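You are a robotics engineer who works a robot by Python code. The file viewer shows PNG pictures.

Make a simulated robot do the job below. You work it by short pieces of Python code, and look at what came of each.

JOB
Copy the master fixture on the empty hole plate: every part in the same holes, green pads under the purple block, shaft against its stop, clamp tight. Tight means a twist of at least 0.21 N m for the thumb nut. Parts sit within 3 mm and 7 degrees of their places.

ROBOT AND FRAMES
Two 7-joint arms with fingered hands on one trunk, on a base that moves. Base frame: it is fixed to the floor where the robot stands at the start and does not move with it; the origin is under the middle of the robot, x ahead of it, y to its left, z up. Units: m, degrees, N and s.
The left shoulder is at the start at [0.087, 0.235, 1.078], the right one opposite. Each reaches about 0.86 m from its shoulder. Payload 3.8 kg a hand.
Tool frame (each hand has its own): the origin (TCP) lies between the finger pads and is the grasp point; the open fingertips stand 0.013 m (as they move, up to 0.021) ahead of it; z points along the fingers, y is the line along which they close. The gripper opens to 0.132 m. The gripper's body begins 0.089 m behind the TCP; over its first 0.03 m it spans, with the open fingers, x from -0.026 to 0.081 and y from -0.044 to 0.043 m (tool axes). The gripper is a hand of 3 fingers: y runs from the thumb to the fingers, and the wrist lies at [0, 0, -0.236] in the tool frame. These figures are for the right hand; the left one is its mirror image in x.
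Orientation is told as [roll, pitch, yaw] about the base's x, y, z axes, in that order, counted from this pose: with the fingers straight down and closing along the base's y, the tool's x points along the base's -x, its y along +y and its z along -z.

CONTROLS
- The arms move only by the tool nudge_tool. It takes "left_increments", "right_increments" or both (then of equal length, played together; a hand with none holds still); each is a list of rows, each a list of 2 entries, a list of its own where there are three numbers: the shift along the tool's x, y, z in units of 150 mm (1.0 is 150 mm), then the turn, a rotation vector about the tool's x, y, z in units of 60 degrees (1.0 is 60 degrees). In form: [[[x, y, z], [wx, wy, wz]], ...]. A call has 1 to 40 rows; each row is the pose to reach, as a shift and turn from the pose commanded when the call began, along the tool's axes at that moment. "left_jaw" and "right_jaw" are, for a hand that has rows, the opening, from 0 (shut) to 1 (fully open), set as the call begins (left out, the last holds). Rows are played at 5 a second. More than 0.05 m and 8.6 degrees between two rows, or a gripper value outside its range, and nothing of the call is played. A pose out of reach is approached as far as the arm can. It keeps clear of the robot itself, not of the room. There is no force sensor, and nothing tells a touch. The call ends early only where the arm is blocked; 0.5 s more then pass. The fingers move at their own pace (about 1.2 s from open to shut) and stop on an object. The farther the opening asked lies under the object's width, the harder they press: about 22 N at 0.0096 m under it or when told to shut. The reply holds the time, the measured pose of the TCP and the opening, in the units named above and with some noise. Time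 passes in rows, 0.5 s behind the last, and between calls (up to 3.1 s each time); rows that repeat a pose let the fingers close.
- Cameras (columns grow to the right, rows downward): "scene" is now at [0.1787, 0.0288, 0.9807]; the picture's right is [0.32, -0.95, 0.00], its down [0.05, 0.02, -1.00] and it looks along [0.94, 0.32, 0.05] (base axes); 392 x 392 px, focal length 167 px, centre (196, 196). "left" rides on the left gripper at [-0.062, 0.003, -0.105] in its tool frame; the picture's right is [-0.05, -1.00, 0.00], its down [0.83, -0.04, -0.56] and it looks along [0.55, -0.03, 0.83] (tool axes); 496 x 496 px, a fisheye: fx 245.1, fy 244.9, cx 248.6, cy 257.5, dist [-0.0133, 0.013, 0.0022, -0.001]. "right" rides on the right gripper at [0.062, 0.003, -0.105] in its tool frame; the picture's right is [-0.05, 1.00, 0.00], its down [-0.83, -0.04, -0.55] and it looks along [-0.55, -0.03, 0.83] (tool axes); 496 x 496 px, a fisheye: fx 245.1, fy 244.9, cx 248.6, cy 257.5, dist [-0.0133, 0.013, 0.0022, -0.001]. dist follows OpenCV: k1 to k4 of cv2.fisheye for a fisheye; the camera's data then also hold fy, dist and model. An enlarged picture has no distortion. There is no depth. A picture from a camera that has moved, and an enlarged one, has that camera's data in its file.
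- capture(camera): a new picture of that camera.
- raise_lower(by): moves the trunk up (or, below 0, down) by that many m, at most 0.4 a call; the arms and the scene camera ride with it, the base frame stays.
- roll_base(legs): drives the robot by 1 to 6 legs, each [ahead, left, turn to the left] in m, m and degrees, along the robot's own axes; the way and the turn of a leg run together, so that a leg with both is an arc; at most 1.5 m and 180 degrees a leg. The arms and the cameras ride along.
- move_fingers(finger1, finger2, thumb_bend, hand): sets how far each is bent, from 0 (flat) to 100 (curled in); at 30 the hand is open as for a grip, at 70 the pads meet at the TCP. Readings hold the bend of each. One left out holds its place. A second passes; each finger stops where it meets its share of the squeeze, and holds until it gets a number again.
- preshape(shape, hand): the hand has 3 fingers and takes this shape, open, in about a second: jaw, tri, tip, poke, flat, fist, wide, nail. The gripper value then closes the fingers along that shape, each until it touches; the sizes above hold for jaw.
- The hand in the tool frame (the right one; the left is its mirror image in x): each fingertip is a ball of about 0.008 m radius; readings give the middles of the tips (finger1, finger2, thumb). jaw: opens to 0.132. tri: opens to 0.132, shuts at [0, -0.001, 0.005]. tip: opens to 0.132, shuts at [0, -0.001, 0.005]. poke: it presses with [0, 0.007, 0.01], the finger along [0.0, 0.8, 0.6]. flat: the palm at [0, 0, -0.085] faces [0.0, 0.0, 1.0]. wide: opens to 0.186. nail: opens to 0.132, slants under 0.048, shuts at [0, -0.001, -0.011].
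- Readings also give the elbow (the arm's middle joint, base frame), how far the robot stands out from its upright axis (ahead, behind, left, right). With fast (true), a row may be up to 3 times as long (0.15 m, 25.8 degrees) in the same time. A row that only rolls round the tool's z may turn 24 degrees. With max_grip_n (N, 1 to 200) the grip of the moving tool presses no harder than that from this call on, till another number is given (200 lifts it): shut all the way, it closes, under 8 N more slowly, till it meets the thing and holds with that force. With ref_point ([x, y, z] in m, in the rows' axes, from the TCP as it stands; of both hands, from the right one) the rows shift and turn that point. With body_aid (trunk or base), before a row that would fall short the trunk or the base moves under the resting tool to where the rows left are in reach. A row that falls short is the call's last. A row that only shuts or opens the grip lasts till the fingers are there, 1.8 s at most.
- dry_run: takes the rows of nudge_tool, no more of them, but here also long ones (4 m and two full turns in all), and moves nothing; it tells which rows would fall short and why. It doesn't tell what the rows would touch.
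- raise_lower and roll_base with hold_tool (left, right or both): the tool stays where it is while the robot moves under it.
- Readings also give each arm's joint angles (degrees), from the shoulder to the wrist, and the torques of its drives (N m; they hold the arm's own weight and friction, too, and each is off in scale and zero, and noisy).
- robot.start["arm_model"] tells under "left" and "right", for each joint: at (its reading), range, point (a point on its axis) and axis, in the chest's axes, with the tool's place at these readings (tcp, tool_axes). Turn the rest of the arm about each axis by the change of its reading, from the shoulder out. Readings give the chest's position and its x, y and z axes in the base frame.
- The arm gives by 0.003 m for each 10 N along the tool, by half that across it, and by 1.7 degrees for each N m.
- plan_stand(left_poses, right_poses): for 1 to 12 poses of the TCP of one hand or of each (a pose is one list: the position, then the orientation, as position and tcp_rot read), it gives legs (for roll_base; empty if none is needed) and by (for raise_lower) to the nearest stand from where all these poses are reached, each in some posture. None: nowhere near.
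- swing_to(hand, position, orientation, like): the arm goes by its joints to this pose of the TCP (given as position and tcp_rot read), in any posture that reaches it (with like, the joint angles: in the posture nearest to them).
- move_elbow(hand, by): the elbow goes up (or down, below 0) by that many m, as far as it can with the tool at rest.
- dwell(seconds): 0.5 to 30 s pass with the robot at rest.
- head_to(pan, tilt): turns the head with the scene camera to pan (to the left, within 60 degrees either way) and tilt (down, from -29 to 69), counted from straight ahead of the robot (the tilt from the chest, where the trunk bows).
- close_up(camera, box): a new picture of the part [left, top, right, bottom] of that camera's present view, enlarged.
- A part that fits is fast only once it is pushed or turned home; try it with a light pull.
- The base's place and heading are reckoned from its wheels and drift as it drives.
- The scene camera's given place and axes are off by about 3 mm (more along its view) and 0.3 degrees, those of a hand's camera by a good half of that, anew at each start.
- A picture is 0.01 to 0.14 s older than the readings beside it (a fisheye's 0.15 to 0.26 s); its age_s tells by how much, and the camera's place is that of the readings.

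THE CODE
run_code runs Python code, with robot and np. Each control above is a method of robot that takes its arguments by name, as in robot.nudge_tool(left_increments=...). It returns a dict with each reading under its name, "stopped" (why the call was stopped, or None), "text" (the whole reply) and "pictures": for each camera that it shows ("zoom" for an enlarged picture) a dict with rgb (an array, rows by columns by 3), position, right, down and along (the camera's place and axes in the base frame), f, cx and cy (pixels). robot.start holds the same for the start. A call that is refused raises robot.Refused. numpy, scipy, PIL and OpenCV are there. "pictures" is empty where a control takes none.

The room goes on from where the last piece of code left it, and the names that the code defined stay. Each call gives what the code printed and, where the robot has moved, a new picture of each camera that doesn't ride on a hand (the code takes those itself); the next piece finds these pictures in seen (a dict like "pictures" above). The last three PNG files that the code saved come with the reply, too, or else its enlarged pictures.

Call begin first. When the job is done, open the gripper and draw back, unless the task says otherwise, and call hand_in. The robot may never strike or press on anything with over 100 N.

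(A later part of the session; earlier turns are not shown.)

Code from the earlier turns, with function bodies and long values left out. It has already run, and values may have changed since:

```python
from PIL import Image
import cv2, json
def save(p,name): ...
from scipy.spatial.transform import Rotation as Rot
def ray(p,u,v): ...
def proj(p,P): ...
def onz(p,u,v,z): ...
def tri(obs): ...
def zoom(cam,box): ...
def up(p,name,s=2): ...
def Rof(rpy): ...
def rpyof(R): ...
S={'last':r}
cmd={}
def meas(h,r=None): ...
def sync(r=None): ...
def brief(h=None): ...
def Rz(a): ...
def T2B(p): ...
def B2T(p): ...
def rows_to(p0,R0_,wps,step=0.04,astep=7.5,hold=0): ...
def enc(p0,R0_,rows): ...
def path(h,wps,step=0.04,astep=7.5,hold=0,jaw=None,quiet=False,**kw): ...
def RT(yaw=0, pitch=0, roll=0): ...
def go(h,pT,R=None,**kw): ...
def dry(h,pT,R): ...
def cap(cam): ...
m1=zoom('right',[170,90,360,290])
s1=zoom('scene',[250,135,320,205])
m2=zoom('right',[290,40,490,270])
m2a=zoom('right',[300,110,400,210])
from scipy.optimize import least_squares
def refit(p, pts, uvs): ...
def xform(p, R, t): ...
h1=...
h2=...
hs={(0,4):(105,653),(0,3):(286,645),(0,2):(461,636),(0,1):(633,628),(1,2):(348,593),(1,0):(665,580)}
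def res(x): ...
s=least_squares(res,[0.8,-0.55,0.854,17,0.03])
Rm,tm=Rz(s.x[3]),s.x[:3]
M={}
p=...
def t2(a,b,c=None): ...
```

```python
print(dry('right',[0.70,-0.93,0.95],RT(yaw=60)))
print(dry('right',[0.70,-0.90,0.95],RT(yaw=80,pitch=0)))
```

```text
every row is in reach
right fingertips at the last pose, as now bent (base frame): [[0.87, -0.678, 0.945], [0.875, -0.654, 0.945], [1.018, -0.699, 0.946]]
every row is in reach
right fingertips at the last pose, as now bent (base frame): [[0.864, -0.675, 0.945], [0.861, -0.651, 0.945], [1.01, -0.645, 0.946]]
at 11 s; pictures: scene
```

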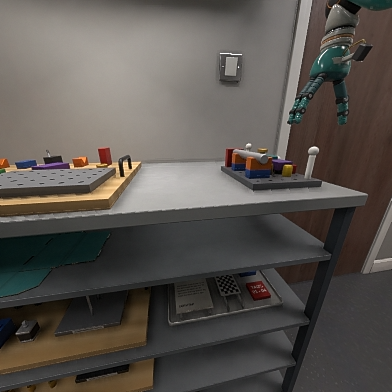

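```python
go('right',[0.69,-0.91,0.99],RT(yaw=80))
go('right',[0.69,-0.91,0.90]); brief('right')
p=cap('right'); up(p,'a.png',2)
```

```text
right T [ 0.6916 -0.912   0.9894] err mm [ 1.6 -2.  -0.6] deg [-0.1  0.2  0.2] open 0.1321
right T [ 0.691  -0.9125  0.8998] err mm [ 1.  -2.5 -0.2] deg [-0.1 -0.1  0.1] open 0.1321
right [0.9299, -0.6674, 0.8998] [-0.1, 0.1, 97.3] open 0.1321 q [108.0, 80.7, -78.4, 62.8, 100.0, -90.7, -163.0] elb [0.6481, -0.7631, 1.1244]
base [0.222, -0.3888, 17.4] chest [0.2644, -0.3765, 1.0729] t 14.7 stopped None
at 15 s; pictures: scene, a.png
```

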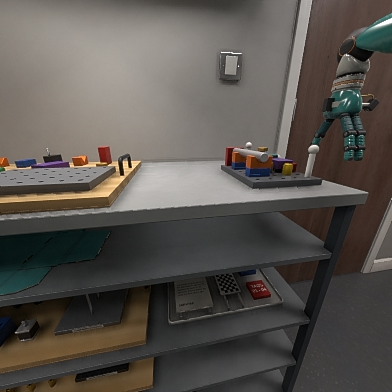

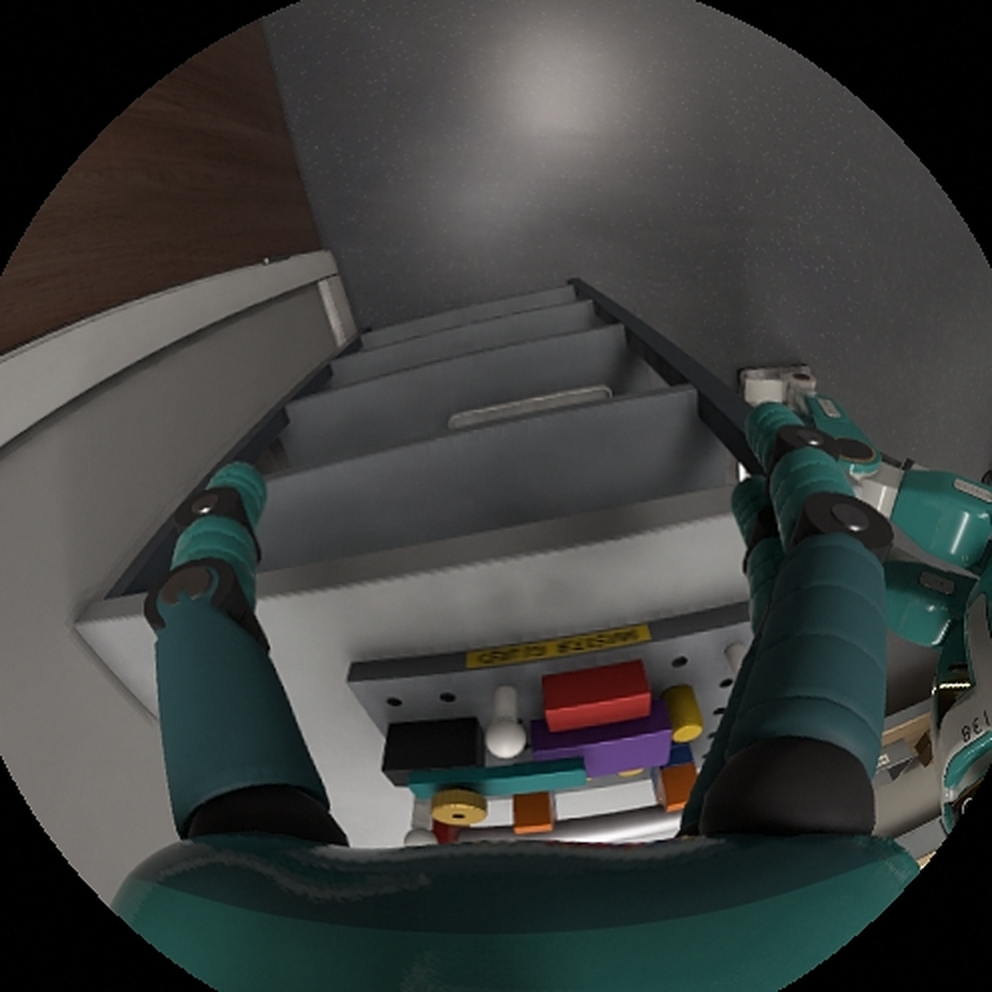

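```python
def upr(p,name,s=2):
    im=Image.fromarray(np.asarray(p['rgb']).astype(np.uint8)).rotate(180); im.resize((int(im.width*s),int(im.height*s)),Image.LANCZOS).save(name)
m3=zoom('right',[175,285,365,475]); up(m3,'a.png',2.2)
m3a=zoom('right',[185,325,305,445]); up(m3a,'b.png',2)
go('right',[0.69,-0.91,1.06]); go('right',[0.56,-0.66,1.08],RT())
```

```text
right T [ 0.6884 -0.9088  1.0632] err mm [-1.6  1.2  3.2] deg [-0.  -0.2  0.1] open 0.1321
right T [ 0.5599 -0.6617  1.0781] err mm [-0.1 -1.7 -1.9] deg [-0.2  0.  -0.2] open 0.1321
at 18 s; pictures: scene, a.png, b.png
```

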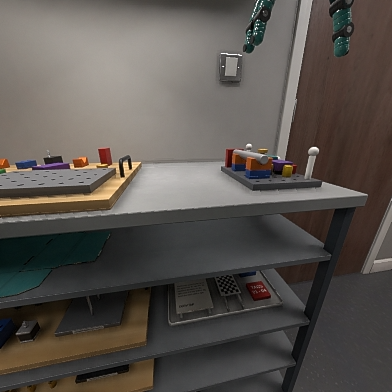

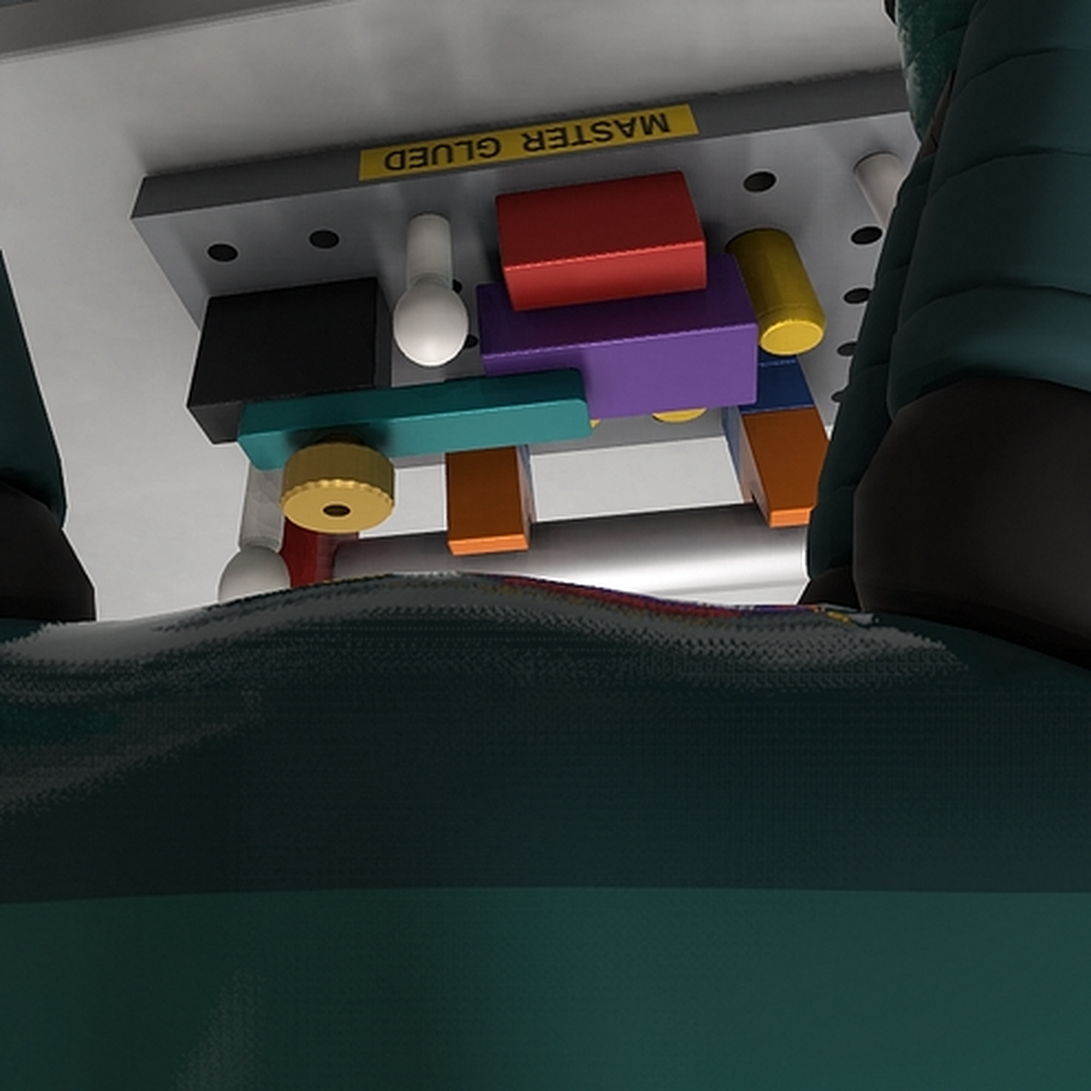

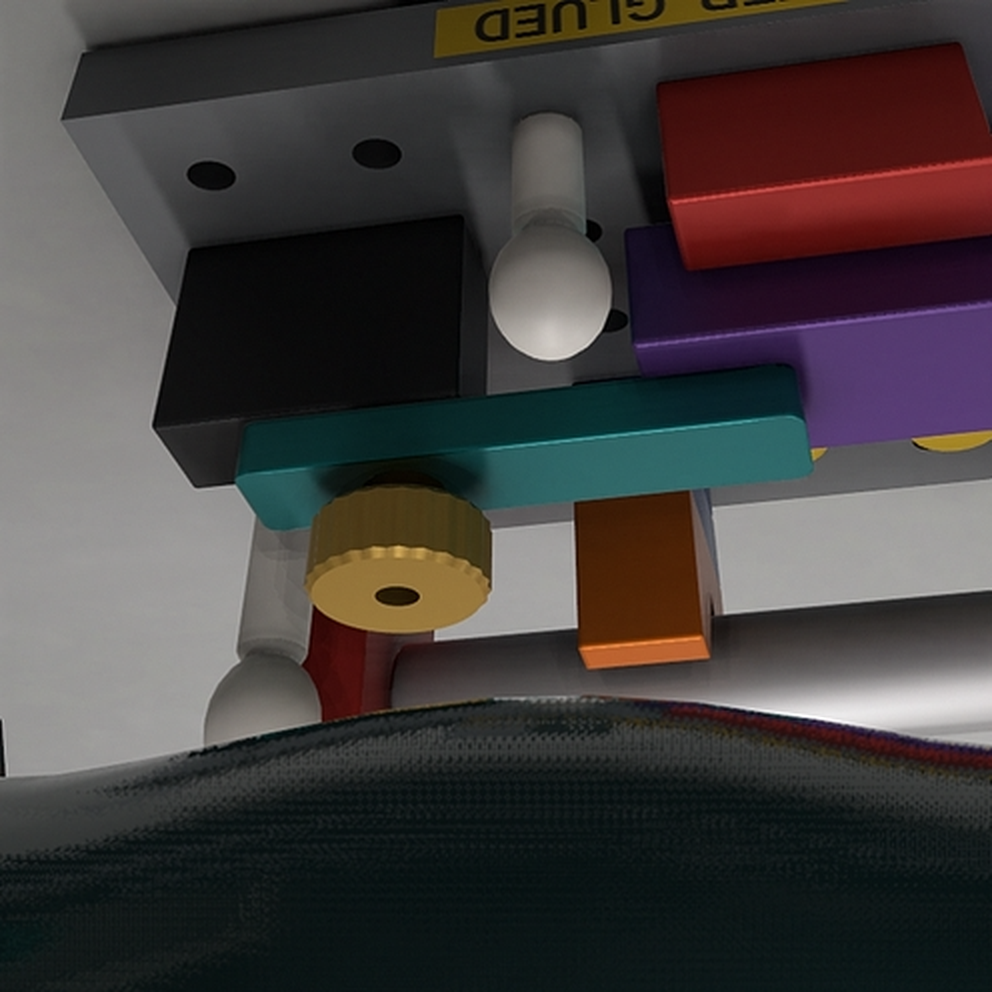

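```python
h3={(6,0):(222,252),(5,0):(324,239),(1,0):(760,181),(0,1):(866,235),(0,2):(857,296)}
pts=[[i*.03,j*.03,0] for i,j in h3]+[[0.2,-0.02,0]]; uv=list(h3.values())+[(132,219)]
q,e,x=refit(xform(m3,Rm,tm),np.array(pts),np.array(uv)/2.2); M['m3']=q; print(e,x.round(4))
def t3(a,d):
    X,e=tri([(M['m1'],a[0]/2.2,a[1]/2.2),(M['m3'],d[0]/2.2,d[1]/2.2)]); return (X*1000).round(1),e*1000
print('nut top',t3((410,918),(337,511)))
print('black far j0 top',t3((383,989),(188,406)))
print('black far j2 top',t3((452,988),(214,443)))
print('strap tip j0',t3((360,669),(585,398)))
print('strap tail j0',t3((383,967),(238,436)))
print('purple near j0',t3((308,468),(756,322)),'far',t3((333,744),(484,356)))
print('fence',t3((232,503),(705,241)),t3((257,698),(503,267)))
print('ball short',t3((298,777),(430,323)))
print('ball far',t3((522,1017),(255,588)))
print('yellow',t3((389,404),(792,336)))
print('orange far',t3((600,759),(528,535)),t3((597,835),(448,542)))
for n,uv,z in [('black near bottom',(377,278),0),('black far bottom',(209,297),0)]:
    print(n,(onz(M['m3'],uv[0]/2.2,uv[1]/2.2,z)*1000).round(1))
for n,uv,z in [('stop',(590,1029),.06),('stop',(766,1027),.06),('stop',(592,974),.06),('stop',(771,970),.06),('stopbottom',(574,879),0),('shaft near',(752,295),.048),('shaft far',(678,966),.055)]:
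    print(n,(onz(M['m1'],uv[0]/2.2,uv[1]/2.2,z)*1000).round(1))
r=robot.roll_base(legs=[[0.0,0.40,0]]); sync(r); brief()
```

```text
0.3043944668817259 [ 0.0012  0.0012 -0.0072 -0.0043  0.0063  0.0045]
nut top (array([150. ,  30.7,  55.2]), array([0.3, 0.3]))
black far j0 top (array([190.4,  19.6,  31.6]), array([0.1, 0.1]))
black far j2 top (array([190.4,  40.9,  31.4]), array([0.1, 0.1]))
strap tip j0 (array([85.9, 20.7, 40.2]), array([0.4, 0.4]))
strap tail j0 (array([175.7,  21. ,  40.1]), array([0.3, 0.3]))
purple near j0 (array([41.5, 11.3, 31.4]), array([0.3, 0.3])) far (array([109. ,  11.3,  32.1]), array([0.3, 0.3]))
fence (array([50.5, -9.2, 21.6]), array([0.1, 0.1])) (array([99.9, -9.3, 21.7]), array([0., 0.]))
ball short (array([120.4,   0.4,  28.1]), array([0.1, 0.1]))
ball far (array([180.3,  60.8,  59.4]), array([0.2, 0.2]))
yellow (array([29.8, 30.4, 25.5]), array([0., 0.]))
orange far (array([108.5,  80.2,  46.2]), array([0.5, 0.5])) (array([131. ,  80.7,  45.7]), array([0.1, 0.1]))
black near bottom [139.7  21.1   0. ]
black far bottom [191.1  19.9   0. ]
stop [184.7  79.9  60. ]
stop [185.1 129.1  60. ]
stop [165.7  79.5  60. ]
stop [165.5 127.7  60. ]
stopbottom [171.   80.6   0. ]
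shaft near [ 10.  104.7  48. ]
shaft far [167.2 103.7  55. ]
left [0.3974, 0.5164, 1.0655] [-0.1, 0.0, 17.5] open 0.1318 q [103.0, 100.0, -45.9, 97.0, -71.7, 114.9, -60.5] elb [0.1324, 0.544, 1.1686]
right [0.6133, -0.0928, 1.0785] [-0.2, 0.2, 17.5] open 0.1321 q [133.6, 77.9, -73.3, 101.8, 116.5, -106.7, -31.7] elb [0.5173, -0.3567, 1.2178]
base [0.1072, -0.0181, 17.5] chest [0.1461, -0.0044, 1.0775] t 22.3 stopped None
at 22 s; pictures: scene
```

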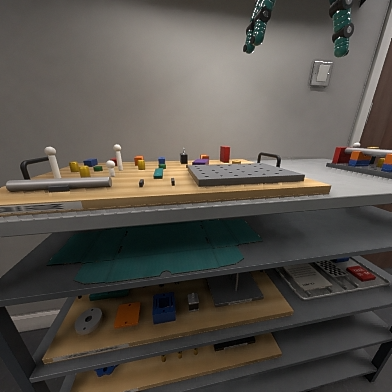

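```python
go('right',[0.66,-0.12,1.10],RT()); brief('right')
p=cap('right'); up(p,'a.png',2)
pl=cap('left'); up(pl,'b.png',1.5)
```

```text
right T [ 0.6592 -0.1218  1.1005] err mm [-0.8 -1.8  0.5] deg [-0.  -0.1 -0.3] open 0.1321
right [0.6657, 0.0786, 1.1005] [0.0, -0.1, 16.9] open 0.1321 q [139.9, 45.0, -79.3, 63.5, 111.7, -106.8, -37.0] elb [0.5424, -0.1757, 1.2421]
base [0.1073, -0.0184, 17.5] chest [0.1455, -0.0062, 1.0764] t 24.0 stopped None
at 24 s; pictures: scene, a.png, b.png
```

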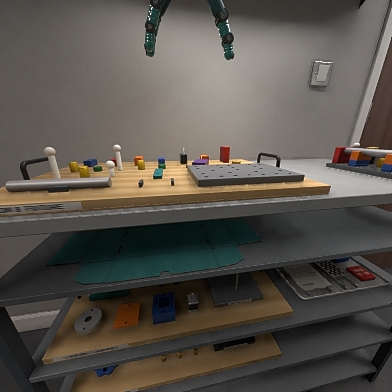

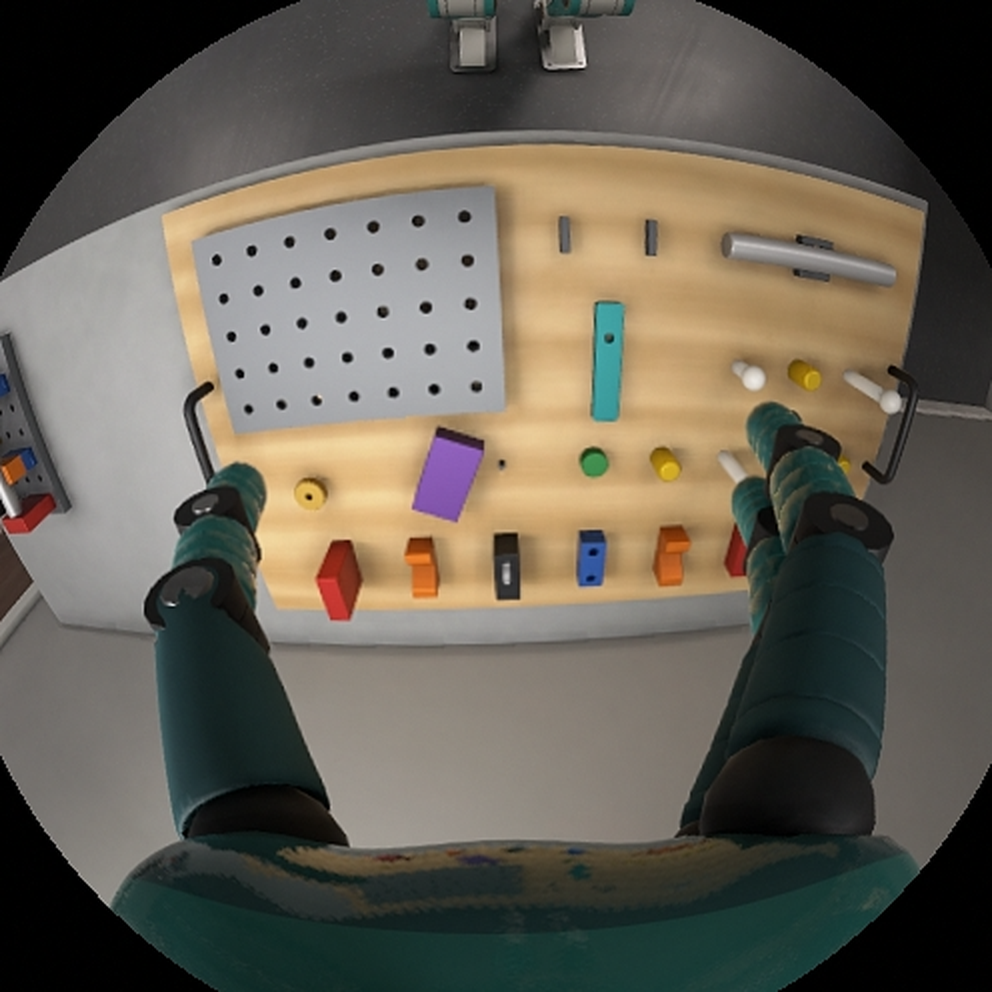

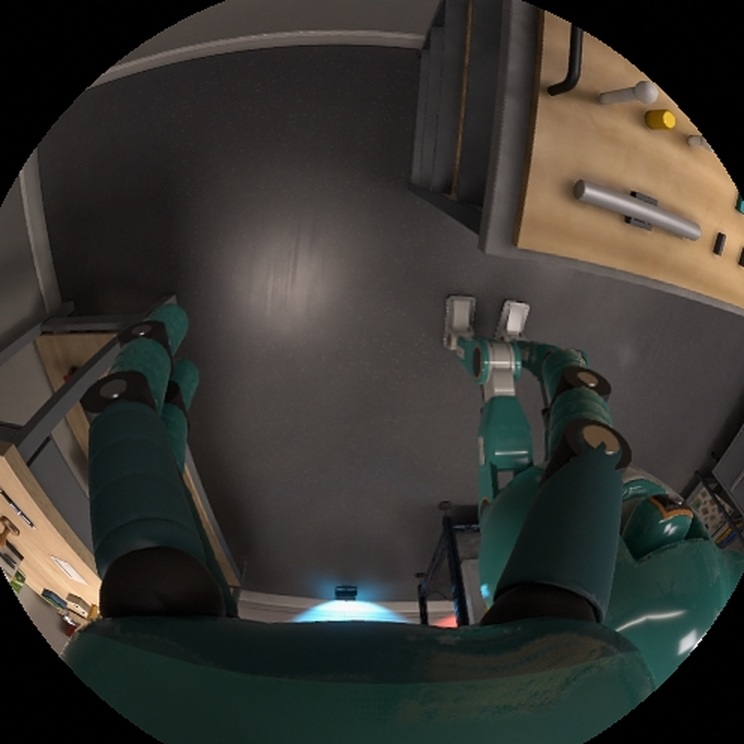

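```python
b1=zoom('right',[130,195,270,335]); upr(b1,'a.png',2.2)
b2=zoom('right',[235,180,385,330]); upr(b2,'b.png',2.2)
b3=zoom('right',[250,85,390,225]); upr(b3,'c.png',2.2)
```

```text
at 24 s; pictures: a.png, b.png, c.png
```

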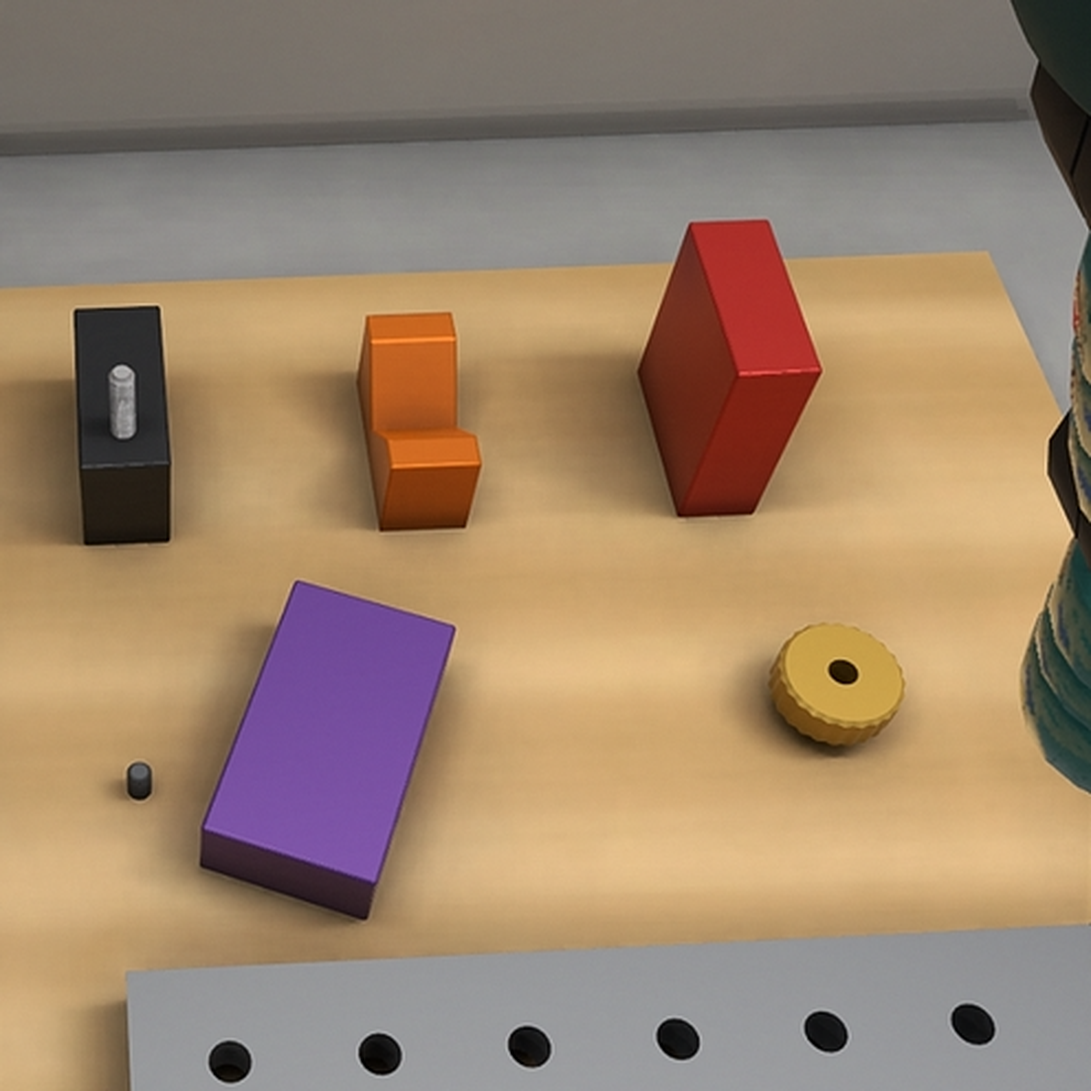

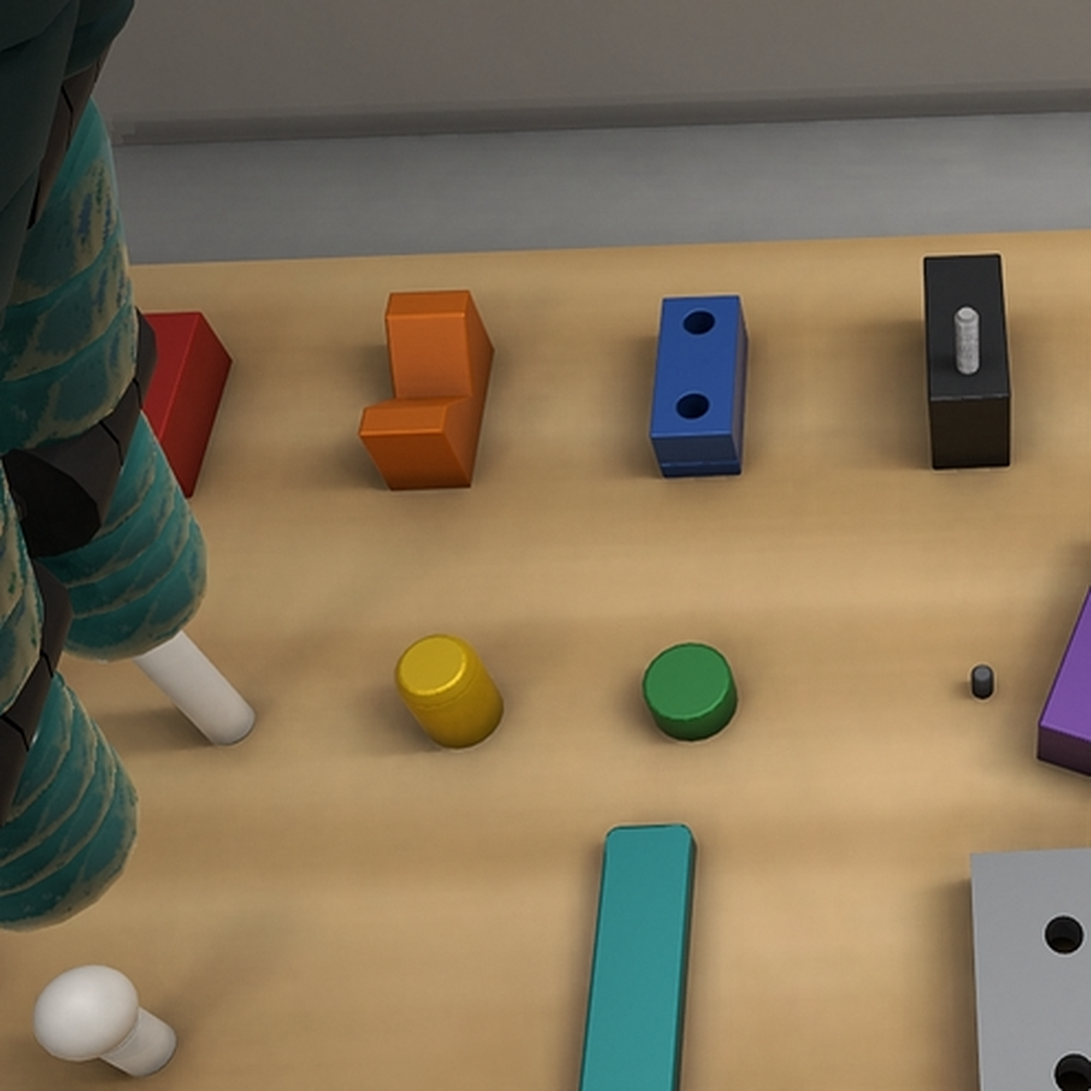

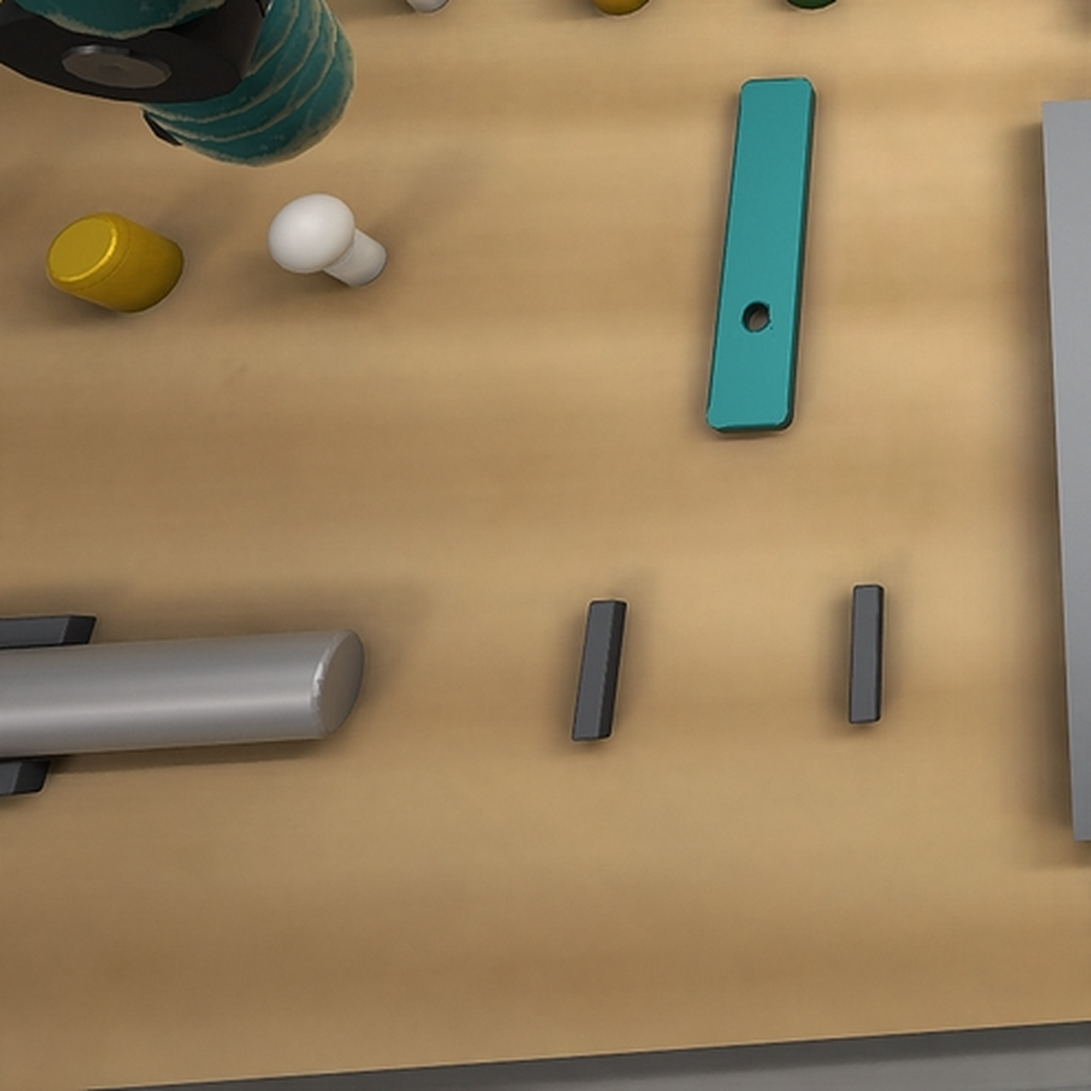

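```python
pz=zoom('right',[85,70,265,250]); up(pz,'a.png',2)
g=np.asarray(pz['rgb']).astype(float).mean(2)
n,lab,st,cen=cv2.connectedComponentsWithStats((g<70).astype(np.uint8))
C=[B2T(onz(pz,*cen[k],0.8695)) for k in range(1,n) if 60<st[k,4]<400]
print(np.round(C,4))
for nm,uv in dict(redstop=(343,564),orange1=(421,558),black=(507,555),blue1=(591,552),orange2=(669,550),nut=(311,492),green1=(594,459),yellow1=(660,459),post1=(725,457),short=(739,368),yellow2=(796,371),post2=(851,376),strap=(608,360),shaft=(812,258),corner=(925,211),cornerR=(163,213)).items():
    print(nm,B2T(onz(p,uv[0]/2,uv[1]/2,0.8555)).round(3))
```

```text
[[ 0.5271 -0.38    0.8695]
 [ 0.5893 -0.139   0.8695]
 [ 0.5891 -0.1697  0.8695]
 [ 0.5889 -0.2001  0.8695]
 [ 0.5888 -0.2306  0.8695]
 [ 0.5886 -0.2612  0.8695]
 [ 0.5884 -0.2917  0.8695]
 [ 0.5883 -0.3222  0.8695]
 [ 0.6199 -0.1393  0.8695]
 [ 0.6197 -0.1698  0.8695]
 [ 0.6195 -0.2004  0.8695]
 [ 0.6193 -0.2309  0.8695]
 [ 0.6191 -0.2614  0.8695]
 [ 0.6189 -0.2919  0.8695]
 [ 0.6187 -0.3224  0.8695]
 [ 0.6504 -0.1395  0.8695]
 [ 0.6503 -0.1701  0.8695]
 [ 0.65   -0.2006  0.8695]
 [ 0.6498 -0.231   0.8695]
 [ 0.6496 -0.2616  0.8695]
 [ 0.6495 -0.2921  0.8695]
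 [ 0.6492 -0.3226  0.8695]
 [ 0.6808 -0.1397  0.8695]
 [ 0.6808 -0.1702  0.8695]
 [ 0.6807 -0.2007  0.8695]
 [ 0.6804 -0.2313  0.8695]
 [ 0.6801 -0.2618  0.8695]
 [ 0.68   -0.2923  0.8695]
 [ 0.6798 -0.3229  0.8695]
 [ 0.7115 -0.1399  0.8695]
 [ 0.7112 -0.1704  0.8695]
 [ 0.711  -0.2009  0.8695]
 [ 0.7109 -0.2315  0.8695]
 [ 0.7107 -0.2619  0.8695]
 [ 0.7105 -0.2925  0.8695]
 [ 0.7104 -0.323   0.8695]
 [ 0.7819 -0.2787  0.8695]]
redstop [ 0.881 -0.283  0.856]
orange1 [ 0.876 -0.205  0.856]
black [ 0.877 -0.125  0.856]
blue1 [ 0.879 -0.048  0.855]
orange2 [0.882 0.029 0.855]
nut [ 0.799 -0.294  0.855]
green1 [ 0.782 -0.05   0.855]
yellow1 [0.784 0.007 0.855]
post1 [0.784 0.068 0.855]
short [0.703 0.068 0.855]
yellow2 [0.703 0.125 0.855]
post2 [0.703 0.189 0.856]
strap [ 0.699 -0.041  0.855]
shaft [0.606 0.127 0.855]
corner [0.54  0.253 0.855]
cornerR [ 0.537 -0.374  0.855]
at 24 s; pictures: a.png
```

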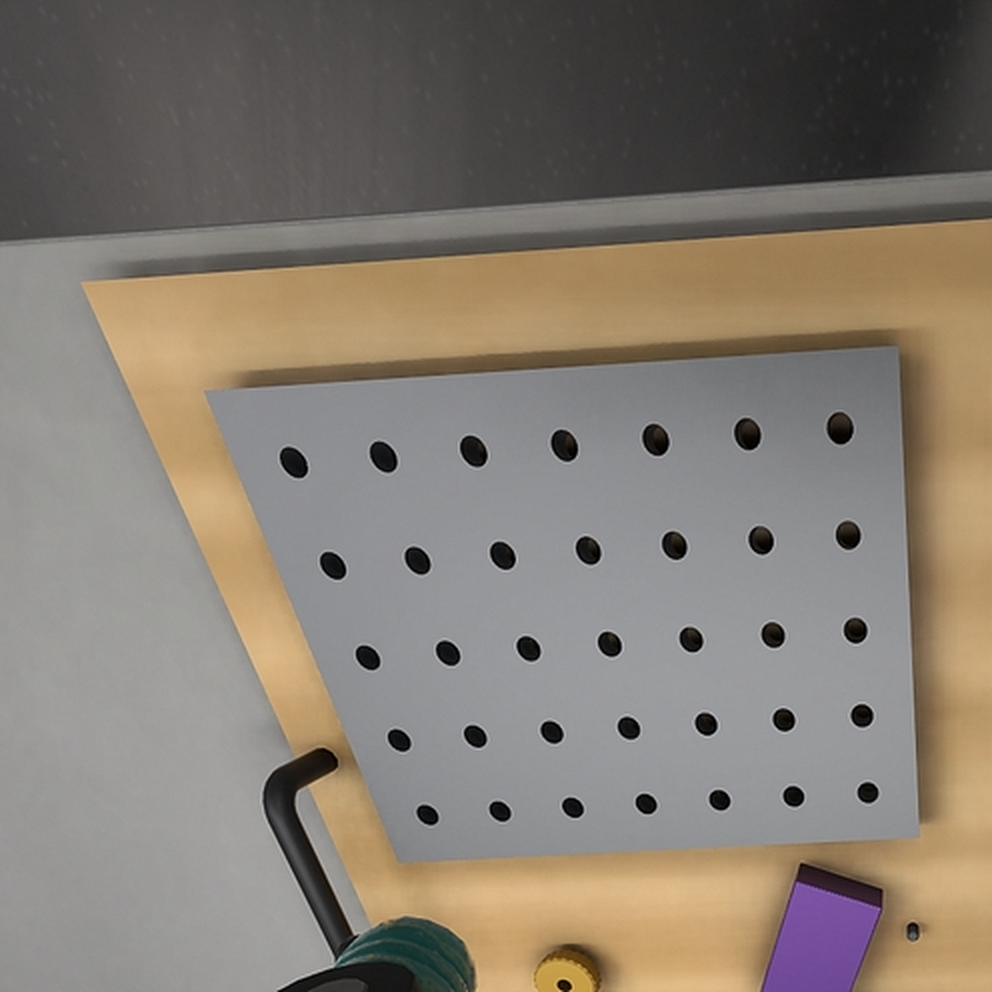

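```python
def pose(pT,yaw=0,pitch=0,roll=0): return list(map(float,T2B(pT)))+list(map(float,rpyof(RT(yaw,pitch,roll))))
for name,ps in [('all',[pose([0.88,-0.28,0.89]),pose([0.88,0.2,0.88]),pose([0.59,-0.14,0.90]),pose([0.62,-0.31,0.90],-90),pose([0.70,0.19,0.90]),pose([0.88,-0.28,0.97]),pose([0.88,0.2,0.97])]),
   ('right',[pose([0.88,-0.28,0.89]),pose([0.88,0.03,0.88]),pose([0.59,-0.14,0.90]),pose([0.62,-0.31,0.90],-90),pose([0.88,-0.28,0.97]),pose([0.88,0.03,0.97])])]:
    r=robot.plan_stand(right_poses=ps); print(name,r['text'])
print(S['last']['text'])
```

```text
all legs: [[0.075, 0.15, 0.0], [0.0, 0.0, 60.0]]
by: 0.0
right legs: [[0.075, -0.15, 0.0], [0.0, 0.0, 60.0]]
by: -0.1
time_s: 24.0
left_position: [0.3979, 0.5161, 1.0656]
left_tcp_rot: [0.0, 0.0, 17.5]
left_opening: 0.1318
left_shape: jaw
left_bend: [30.0, 30.0, 30.0]
left_fingertips: [[-0.0122, 0.074, 0.0044], [0.0126, 0.0743, 0.0063], [0.0009, -0.075, 0.004]]
left_joint angles: [103.0, 100.0, -46.0, 97.1, -71.7, 114.8, -60.5]
left_joint torques: [8.61, 5.34, 5.89, -1.08, 0.08, -0.07, 0.08]
left_elbow: [0.1324, 0.544, 1.1686]
right_position: [0.6657, 0.0786, 1.1005]
right_tcp_rot: [0.0, -0.1, 16.9]
right_opening: 0.1321
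right_shape: jaw
right_bend: [30.0, 30.0, 30.0]
right_fingertips: [[0.012, 0.0735, 0.0049], [-0.0113, 0.0736, 0.0047], [0.0, -0.075, 0.0044]]
right_joint angles: [139.9, 45.0, -79.3, 63.5, 111.7, -106.8, -37.0]
right_joint torques: [15.37, 4.35, 4.46, -1.5, 0.01, 0.22, 0.05]
right_elbow: [0.5424, -0.1757, 1.2421]
right joints allow a turn about the tool's z of: [220.0, -130.0]
trunk travel left (down, up): [-0.377, 0.105]
robot x, y, heading: [0.1073, -0.0184, 17.5]
stands out: [0.614, 0.28, 0.595, 0.35]
chest position: [0.1455, -0.0062, 1.0764]
chest axes: [[0.8535, 0.2684, -0.4465], [-0.3, 0.9539, 0.0001], [0.426, 0.1339, 0.8948]]
head pan, tilt: [-10.1, 19.9]
at 24 s; pictures: scene
```

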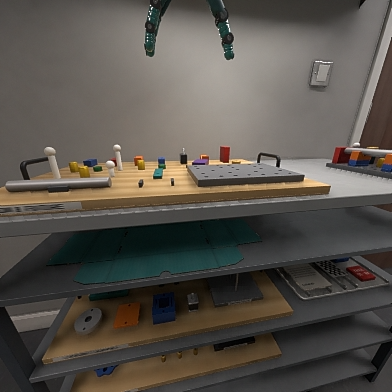

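```python
sync()
print(dry('left',[0.40,0.42,1.0],RT(yaw=70)))
go('left',[0.40,0.42,1.03],RT(yaw=70)); brief('left')
pl=cap('left'); up(pl,'a.png',2)
```

```text
every row is in reach
left fingertips at the last pose, as now bent (base frame): [[0.184, 0.535, 0.995], [0.183, 0.511, 0.995], [0.333, 0.516, 0.996]]
left T [0.3971 0.4198 1.0264] err mm [-2.9 -0.2 -3.6] deg [ 0.  -0.2  0.2] open 0.1318
left [0.2552, 0.5185, 1.0264] [-0.2, -0.1, 87.4] open 0.1318 q [94.7, 134.6, -55.0, 118.5, -58.7, 95.7, -5.2] elb [-0.0361, 0.478, 1.2169]
base [0.1073, -0.0184, 17.5] chest [0.1455, -0.0061, 1.0766] t 26.5 stopped None
at 26 s; pictures: scene, a.png
```

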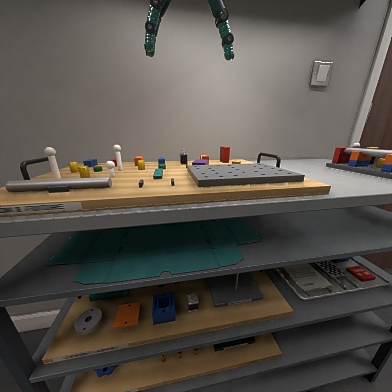

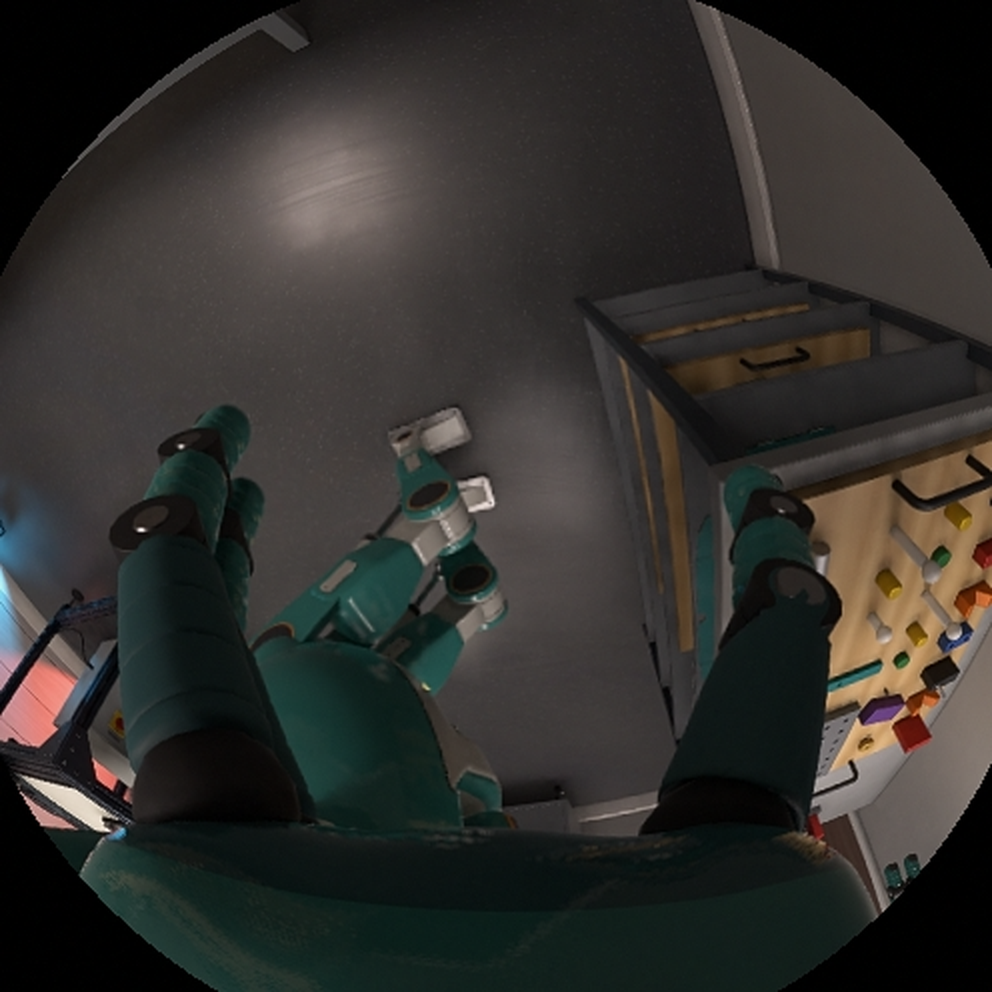

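```python
def onY(p,u,v,Y):
    d=B2T(ray(p,u,v)); o=B2T(p['position']); return o+d*(Y-o[1])/d[1]
print('base',B2T([*S['last']['robot x, y, heading'][:2],0]))
print('knee L',onY(pl,474/2,525/2,0.05),'knee R',onY(pl,507/2,612/2,-0.15),'foot',B2T(onz(pl,470/2,425/2,0.02)),'leg',B2T(onz(pl,578/2,300/2,0)),'head',onY(pl,502/2,795/2,-0.05))
for nm,uv in dict(yellow3=(958,515),green2=(941,556),red=(984,554)).items(): print(nm,B2T(onz(pl,uv[0]/2,uv[1]/2,0.87)))
```

```text
base [ 0.09706034 -0.0493066   0.        ]
knee L [0.24724321 0.05       0.47379866] knee R [ 0.24538325 -0.15        0.4827845 ] foot [0.21609155 0.04276799 0.02      ] leg [0.5473219  0.26743661 0.        ] head [ 0.26138811 -0.05        0.89419788]
yellow3 [0.78182332 0.18279189 0.87      ]
green2 [0.77380546 0.13388119 0.87      ]
red [0.85955123 0.10543406 0.87      ]
at 26 s; pictures: none, as the robot has not moved
```

```python
go('left',[0.30,0.42,1.06],RT(yaw=30))
go('right',[0.56,-0.25,1.08],RT())
r=robot.roll_base(legs=[[0.17,0.07,-0.4]]); sync(r); brief(); print(r['stands out'],B2T([*r['robot x, y, heading'][:2],0]))
for pT,yaw in [([0.88,-0.28,0.89],0),([0.88,0.03,0.88],0),([0.88,0.19,0.88],0),([0.78,0.19,0.88],0),([0.59,-0.14,0.90],0),([0.62,-0.31,0.90],-90),([0.59,-0.21,0.89],-90),([0.59,-0.21,0.89],90),([0.60,0.13,0.89],90)]:
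    print(pT,yaw,dry('right',pT,RT(yaw)).split('\nright fingertips')[0])
```

```text
left T [0.3007 0.4206 1.0589] err mm [ 0.7  0.6 -1.1] deg [-0.  -0.1 -0. ] open 0.1318
right T [ 0.5618 -0.2505  1.078 ] err mm [ 1.8 -0.5 -2. ] deg [0.1 0.  0.1] open 0.1321
left [0.3003, 0.5935, 1.0595] [-0.1, 0.1, 46.4] open 0.1318 q [117.3, 146.7, -61.3, 125.5, -55.8, 111.8, -46.4] elb [0.0319, 0.555, 1.1679]
right [0.7407, 0.024, 1.0764] [0.0, -0.1, 16.5] open 0.1321 q [136.7, 75.2, -76.9, 100.7, 117.3, -104.6, -30.5] elb [0.6472, -0.2434, 1.2273]
base [0.2364, 0.0846, 16.2] chest [0.2736, 0.0967, 1.0759] t 35.6 stopped stopped in leg 1: the robot was blocked (the scanner: something stands in the base's way); the commanded pose is now the measured one
[0.516, 0.28, 0.581, 0.503] [0.25084471 0.01091117 0.        ]
[0.88, -0.28, 0.89] 0 every row is in reach
[0.88, 0.03, 0.88] 0 every row is in reach
[0.88, 0.19, 0.88] 0 right hand would fall short: row 5 (row 5: the arm is stretched; short by 0.083 m and 0.0 degrees; no clear posture reaches the last pose from here; it does with the base 0.2 m ahead and 0.0 to the left; it does with the tool turned by [27.0, -14.0, 0.0] degrees about the base axes; with body_aid the robot looks for a place from which the rows are in reach)
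[0.78, 0.19, 0.88] 0 every row is in reach
[0.59, -0.14, 0.9] 0 every row is in reach
[0.62, -0.31, 0.9] -90 every row is in reach
[0.59, -0.21, 0.89] -90 every row is in reach
[0.59, -0.21, 0.89] 90 every row is in reach
[0.6, 0.13, 0.89] 90 every row is in reach
at 36 s; pictures: scene
```

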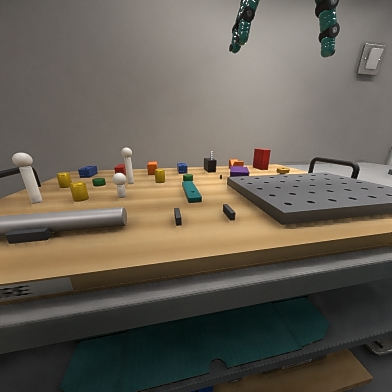

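```python
from scipy import ndimage as ndi
TH=16.85; TO=Rz(17.2)@np.array([0.589,-0.139,0.874])
def T2B(p): return np.asarray(p,float)@Rz(TH).T+TO
def B2T(p): return (np.asarray(p,float)-TO)@Rz(TH)
def V2T(v): return np.asarray(v,float)@Rz(TH)
def toW(p): return xform(p,Rz(TH),TO)
def H(i,j,z=0): return np.array([0.03*j,-0.03*i,z])
def sample(p,P,ch=None):
    uv=proj(p,P); im=np.asarray(p['rgb']).astype(np.float32)
    out=cv2.remap(im,uv[...,0].astype(np.float32),uv[...,1].astype(np.float32),cv2.INTER_CUBIC,borderValue=(0,0,0))
    ok=(uv[...,0]>1)&(uv[...,1]>1)&(uv[...,0]<im.shape[1]-2)&(uv[...,1]<im.shape[0]-2)
    return out,ok
def findhole(q,c,half=0.011,rr=(0.0034,0.0048)):
    n=int(half/0.0002); a=np.arange(-n,n+1)*0.0002
    P=np.stack([c[0]+a[:,None]+0*a[None],c[1]+a[None]+0*a[:,None],np.full((len(a),len(a)),c[2])],-1)
    im,ok=sample(q,P)
    if ok[n-25:n+25,n-25:n+25].mean()<1: return None
    g=im.mean(2); bg=np.percentile(g[ok],70); lo=np.percentile(g[ok],3)
    if bg-lo<20: return None
    m=((g<(bg+lo)/2)&ok).astype(np.uint8)
    cs,_=cv2.findContours(m,cv2.RETR_EXTERNAL,cv2.CHAIN_APPROX_NONE)
    for cn in cs:
        if len(cn)<60: continue
        pts=cn[:,0,:].astype(float)
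        A=np.c_[2*pts,np.ones(len(pts))]; s=np.linalg.lstsq(A,(pts**2).sum(1),rcond=None)[0]
        R=np.sqrt(s[2]+s[0]**2+s[1]**2); dev=np.hypot(*(pts-s[:2]).T)-R
        if rr[0]<R*0.0002<rr[1] and dev.std()*0.0002<0.00022 and pts.min()>0 and pts.max()<2*n:
            return np.array([c[0]+(s[1]-n)*0.0002,c[1]+(s[0]-n)*0.0002,c[2]]),R*0.0002
    return None
ALLH=[(i,j) for i in range(7) for j in range(5)]
used=set()
def pnp(p,verbose=False,half=0.013):
    q=toW(p)
    for it in range(2):
        pts=[];uv=[];ids=[];rs=[]
        for ij in ALLH:
            if ij in used: continue
            f=findhole(q,H(*ij),half if it==0 else 0.007)
            if f is not None: pts.append(H(*ij)); uv.append(proj(q,f[0])); ids.append(ij); rs.append(f[1])
        if len(pts)<4: return None
        pts=np.array(pts); uv=np.array(uv)
        q,e,x=refit(q,pts,uv)
        er=np.linalg.norm(proj(q,pts)-uv,axis=1); k=er<max(0.4,3*np.median(er))
        if k.sum()>=4 and not k.all(): q,e,x=refit(q,pts[k],uv[k]); pts,uv=pts[k],uv[k]
    q['obs']=(pts,uv); q['rms']=e
    if verbose: print('pnp n',len(pts),'rms %.2f'%e,'r %.2f'%(np.mean(rs)*1000),'d mm',((q['position']-toW(p)['position'])*1000).round(1),'d deg',np.degrees(Rot.from_matrix(camR(q)@camR(toW(p)).T).as_rotvec()).round(2))
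    return q
def camR(p):
    R=np.stack([p['right'],p['down'],p['along']],1); u,s,vt=np.linalg.svd(R); return u@vt
def path(h,wps,step=0.04,astep=7.5,hold=2,jaw=None,quiet=False,**kw):
    rows=rows_to(*cmd[h],wps,step,astep,hold)
    r=None
    while rows:
        ch=rows[:40]; rows=rows[40:]
        a={h+'_increments':enc(*cmd[h],ch)}
        if jaw is not None: a[h+'_jaw']=float(jaw)
        r=robot.nudge_tool(**a,**kw); S['last']=r
        cmd[h]=(ch[-1][0].copy(),ch[-1][1].copy())
        pm,Rm=meas(h)
        e=pm-cmd[h][0]; ea=np.degrees(Rot.from_matrix(Rm@cmd[h][1].T).as_rotvec())
        if r['stopped'] or (np.linalg.norm(e)>0.01 and not rows):
            print('!!',r['stopped'],'err',e.round(4),ea.round(1))
            if r['stopped']:
                cmd[h]=(pm,Rm); return r
    if not quiet: print(h,'W',(B2T(pm)*1000).round(1),'err',(V2T(e)*1000).round(1),'deg',V2T(ea).round(1),'open',r[h+'_opening'])
    return r
cal=[]
for pT,rot in [([0.06,-0.09,0.16],(0,0,0)),([0.06,-0.09,0.10],(0,0,0)),([0.10,-0.03,0.10],(0,0,0)),([0.06,-0.09,0.10],(-45,0,0)),([0.06,-0.09,0.10],(-90,0,0)),([0.04,-0.12,0.10],(45,0,0)),([0.04,-0.09,0.12],(0,15,0)),([0.04,-0.09,0.12],(0,0,15)),([0.06,-0.09,0.10],(0,0,0))]:
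    go('right',pT,RT(*rot)); p=cap('right'); q=pnp(p,True); cal.append((p,q,S['last']))
up(p,'a.png',2)
```

```text
right W [ 59.8 -89.  161.7] err [-0.2  1.   1.7] deg [0.1 0.  0.2] open 0.1321
pnp n 34 rms 0.06 r 3.89 d mm [ 2.1  2.6 -2.1] d deg [ 0.18 -0.34 -0.19]
right W [ 59.4 -91.2 102.3] err [-0.6 -1.2  2.3] deg [0.1 0.1 0.2] open 0.1321
pnp n 35 rms 0.06 r 3.95 d mm [ 3.8  3.4 -0.6] d deg [ 0.05 -0.05 -0.03]
right W [100.  -33.3 101.4] err [-0.  -3.3  1.4] deg [-0.   0.1  0.2] open 0.1321
pnp n 35 rms 0.06 r 3.98 d mm [ 2.4  2.  -2. ] d deg [0.04 0.22 0.07]
right W [ 57.8 -89.2 101.3] err [-2.2  0.8  1.3] deg [0.1 0.  0.1] open 0.1321
pnp n 35 rms 0.06 r 3.95 d mm [ 1.   1.6 -1.8] d deg [ 0.12 -0.22  0.05]
right W [ 59.9 -89.5 103. ] err [-0.1  0.5  3. ] deg [0.1 0.  0. ] open 0.1321
pnp n 35 rms 0.06 r 3.97 d mm [-0.2  2.8 -1.6] d deg [-0.15 -0.25  0.15]
right W [  40.5 -120.   102.1] err [0.5 0.  2.1] deg [-0.1 -0.2  0.1] open 0.1321
pnp n 35 rms 0.06 r 3.93 d mm [ 3.3  4.5 -3.3] d deg [ 0.29 -0.11 -0.31]
right W [ 39.9 -88.5 121.3] err [-0.1  1.5  1.3] deg [0.2 0.1 0.1] open 0.1321
pnp n 35 rms 0.05 r 3.92 d mm [ 2.7  4.  -1.9] d deg [-0.06 -0.09  0.07]
right W [ 40.1 -90.3 121.9] err [ 0.1 -0.3  1.9] deg [-0.1 -0.1 -0.1] open 0.1321
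pnp n 34 rms 0.05 r 3.92 d mm [ 1.   2.3 -2.4] d deg [ 0.16 -0.26 -0.12]
right W [ 60.2 -90.6 102.1] err [ 0.2 -0.6  2.1] deg [-0.1 -0.1  0.1] open 0.1321
pnp n 35 rms 0.06 r 3.95 d mm [ 3.4  2.6 -1.7] d deg [ 0.26 -0.01 -0.11]
at 50 s; pictures: scene, a.png
```

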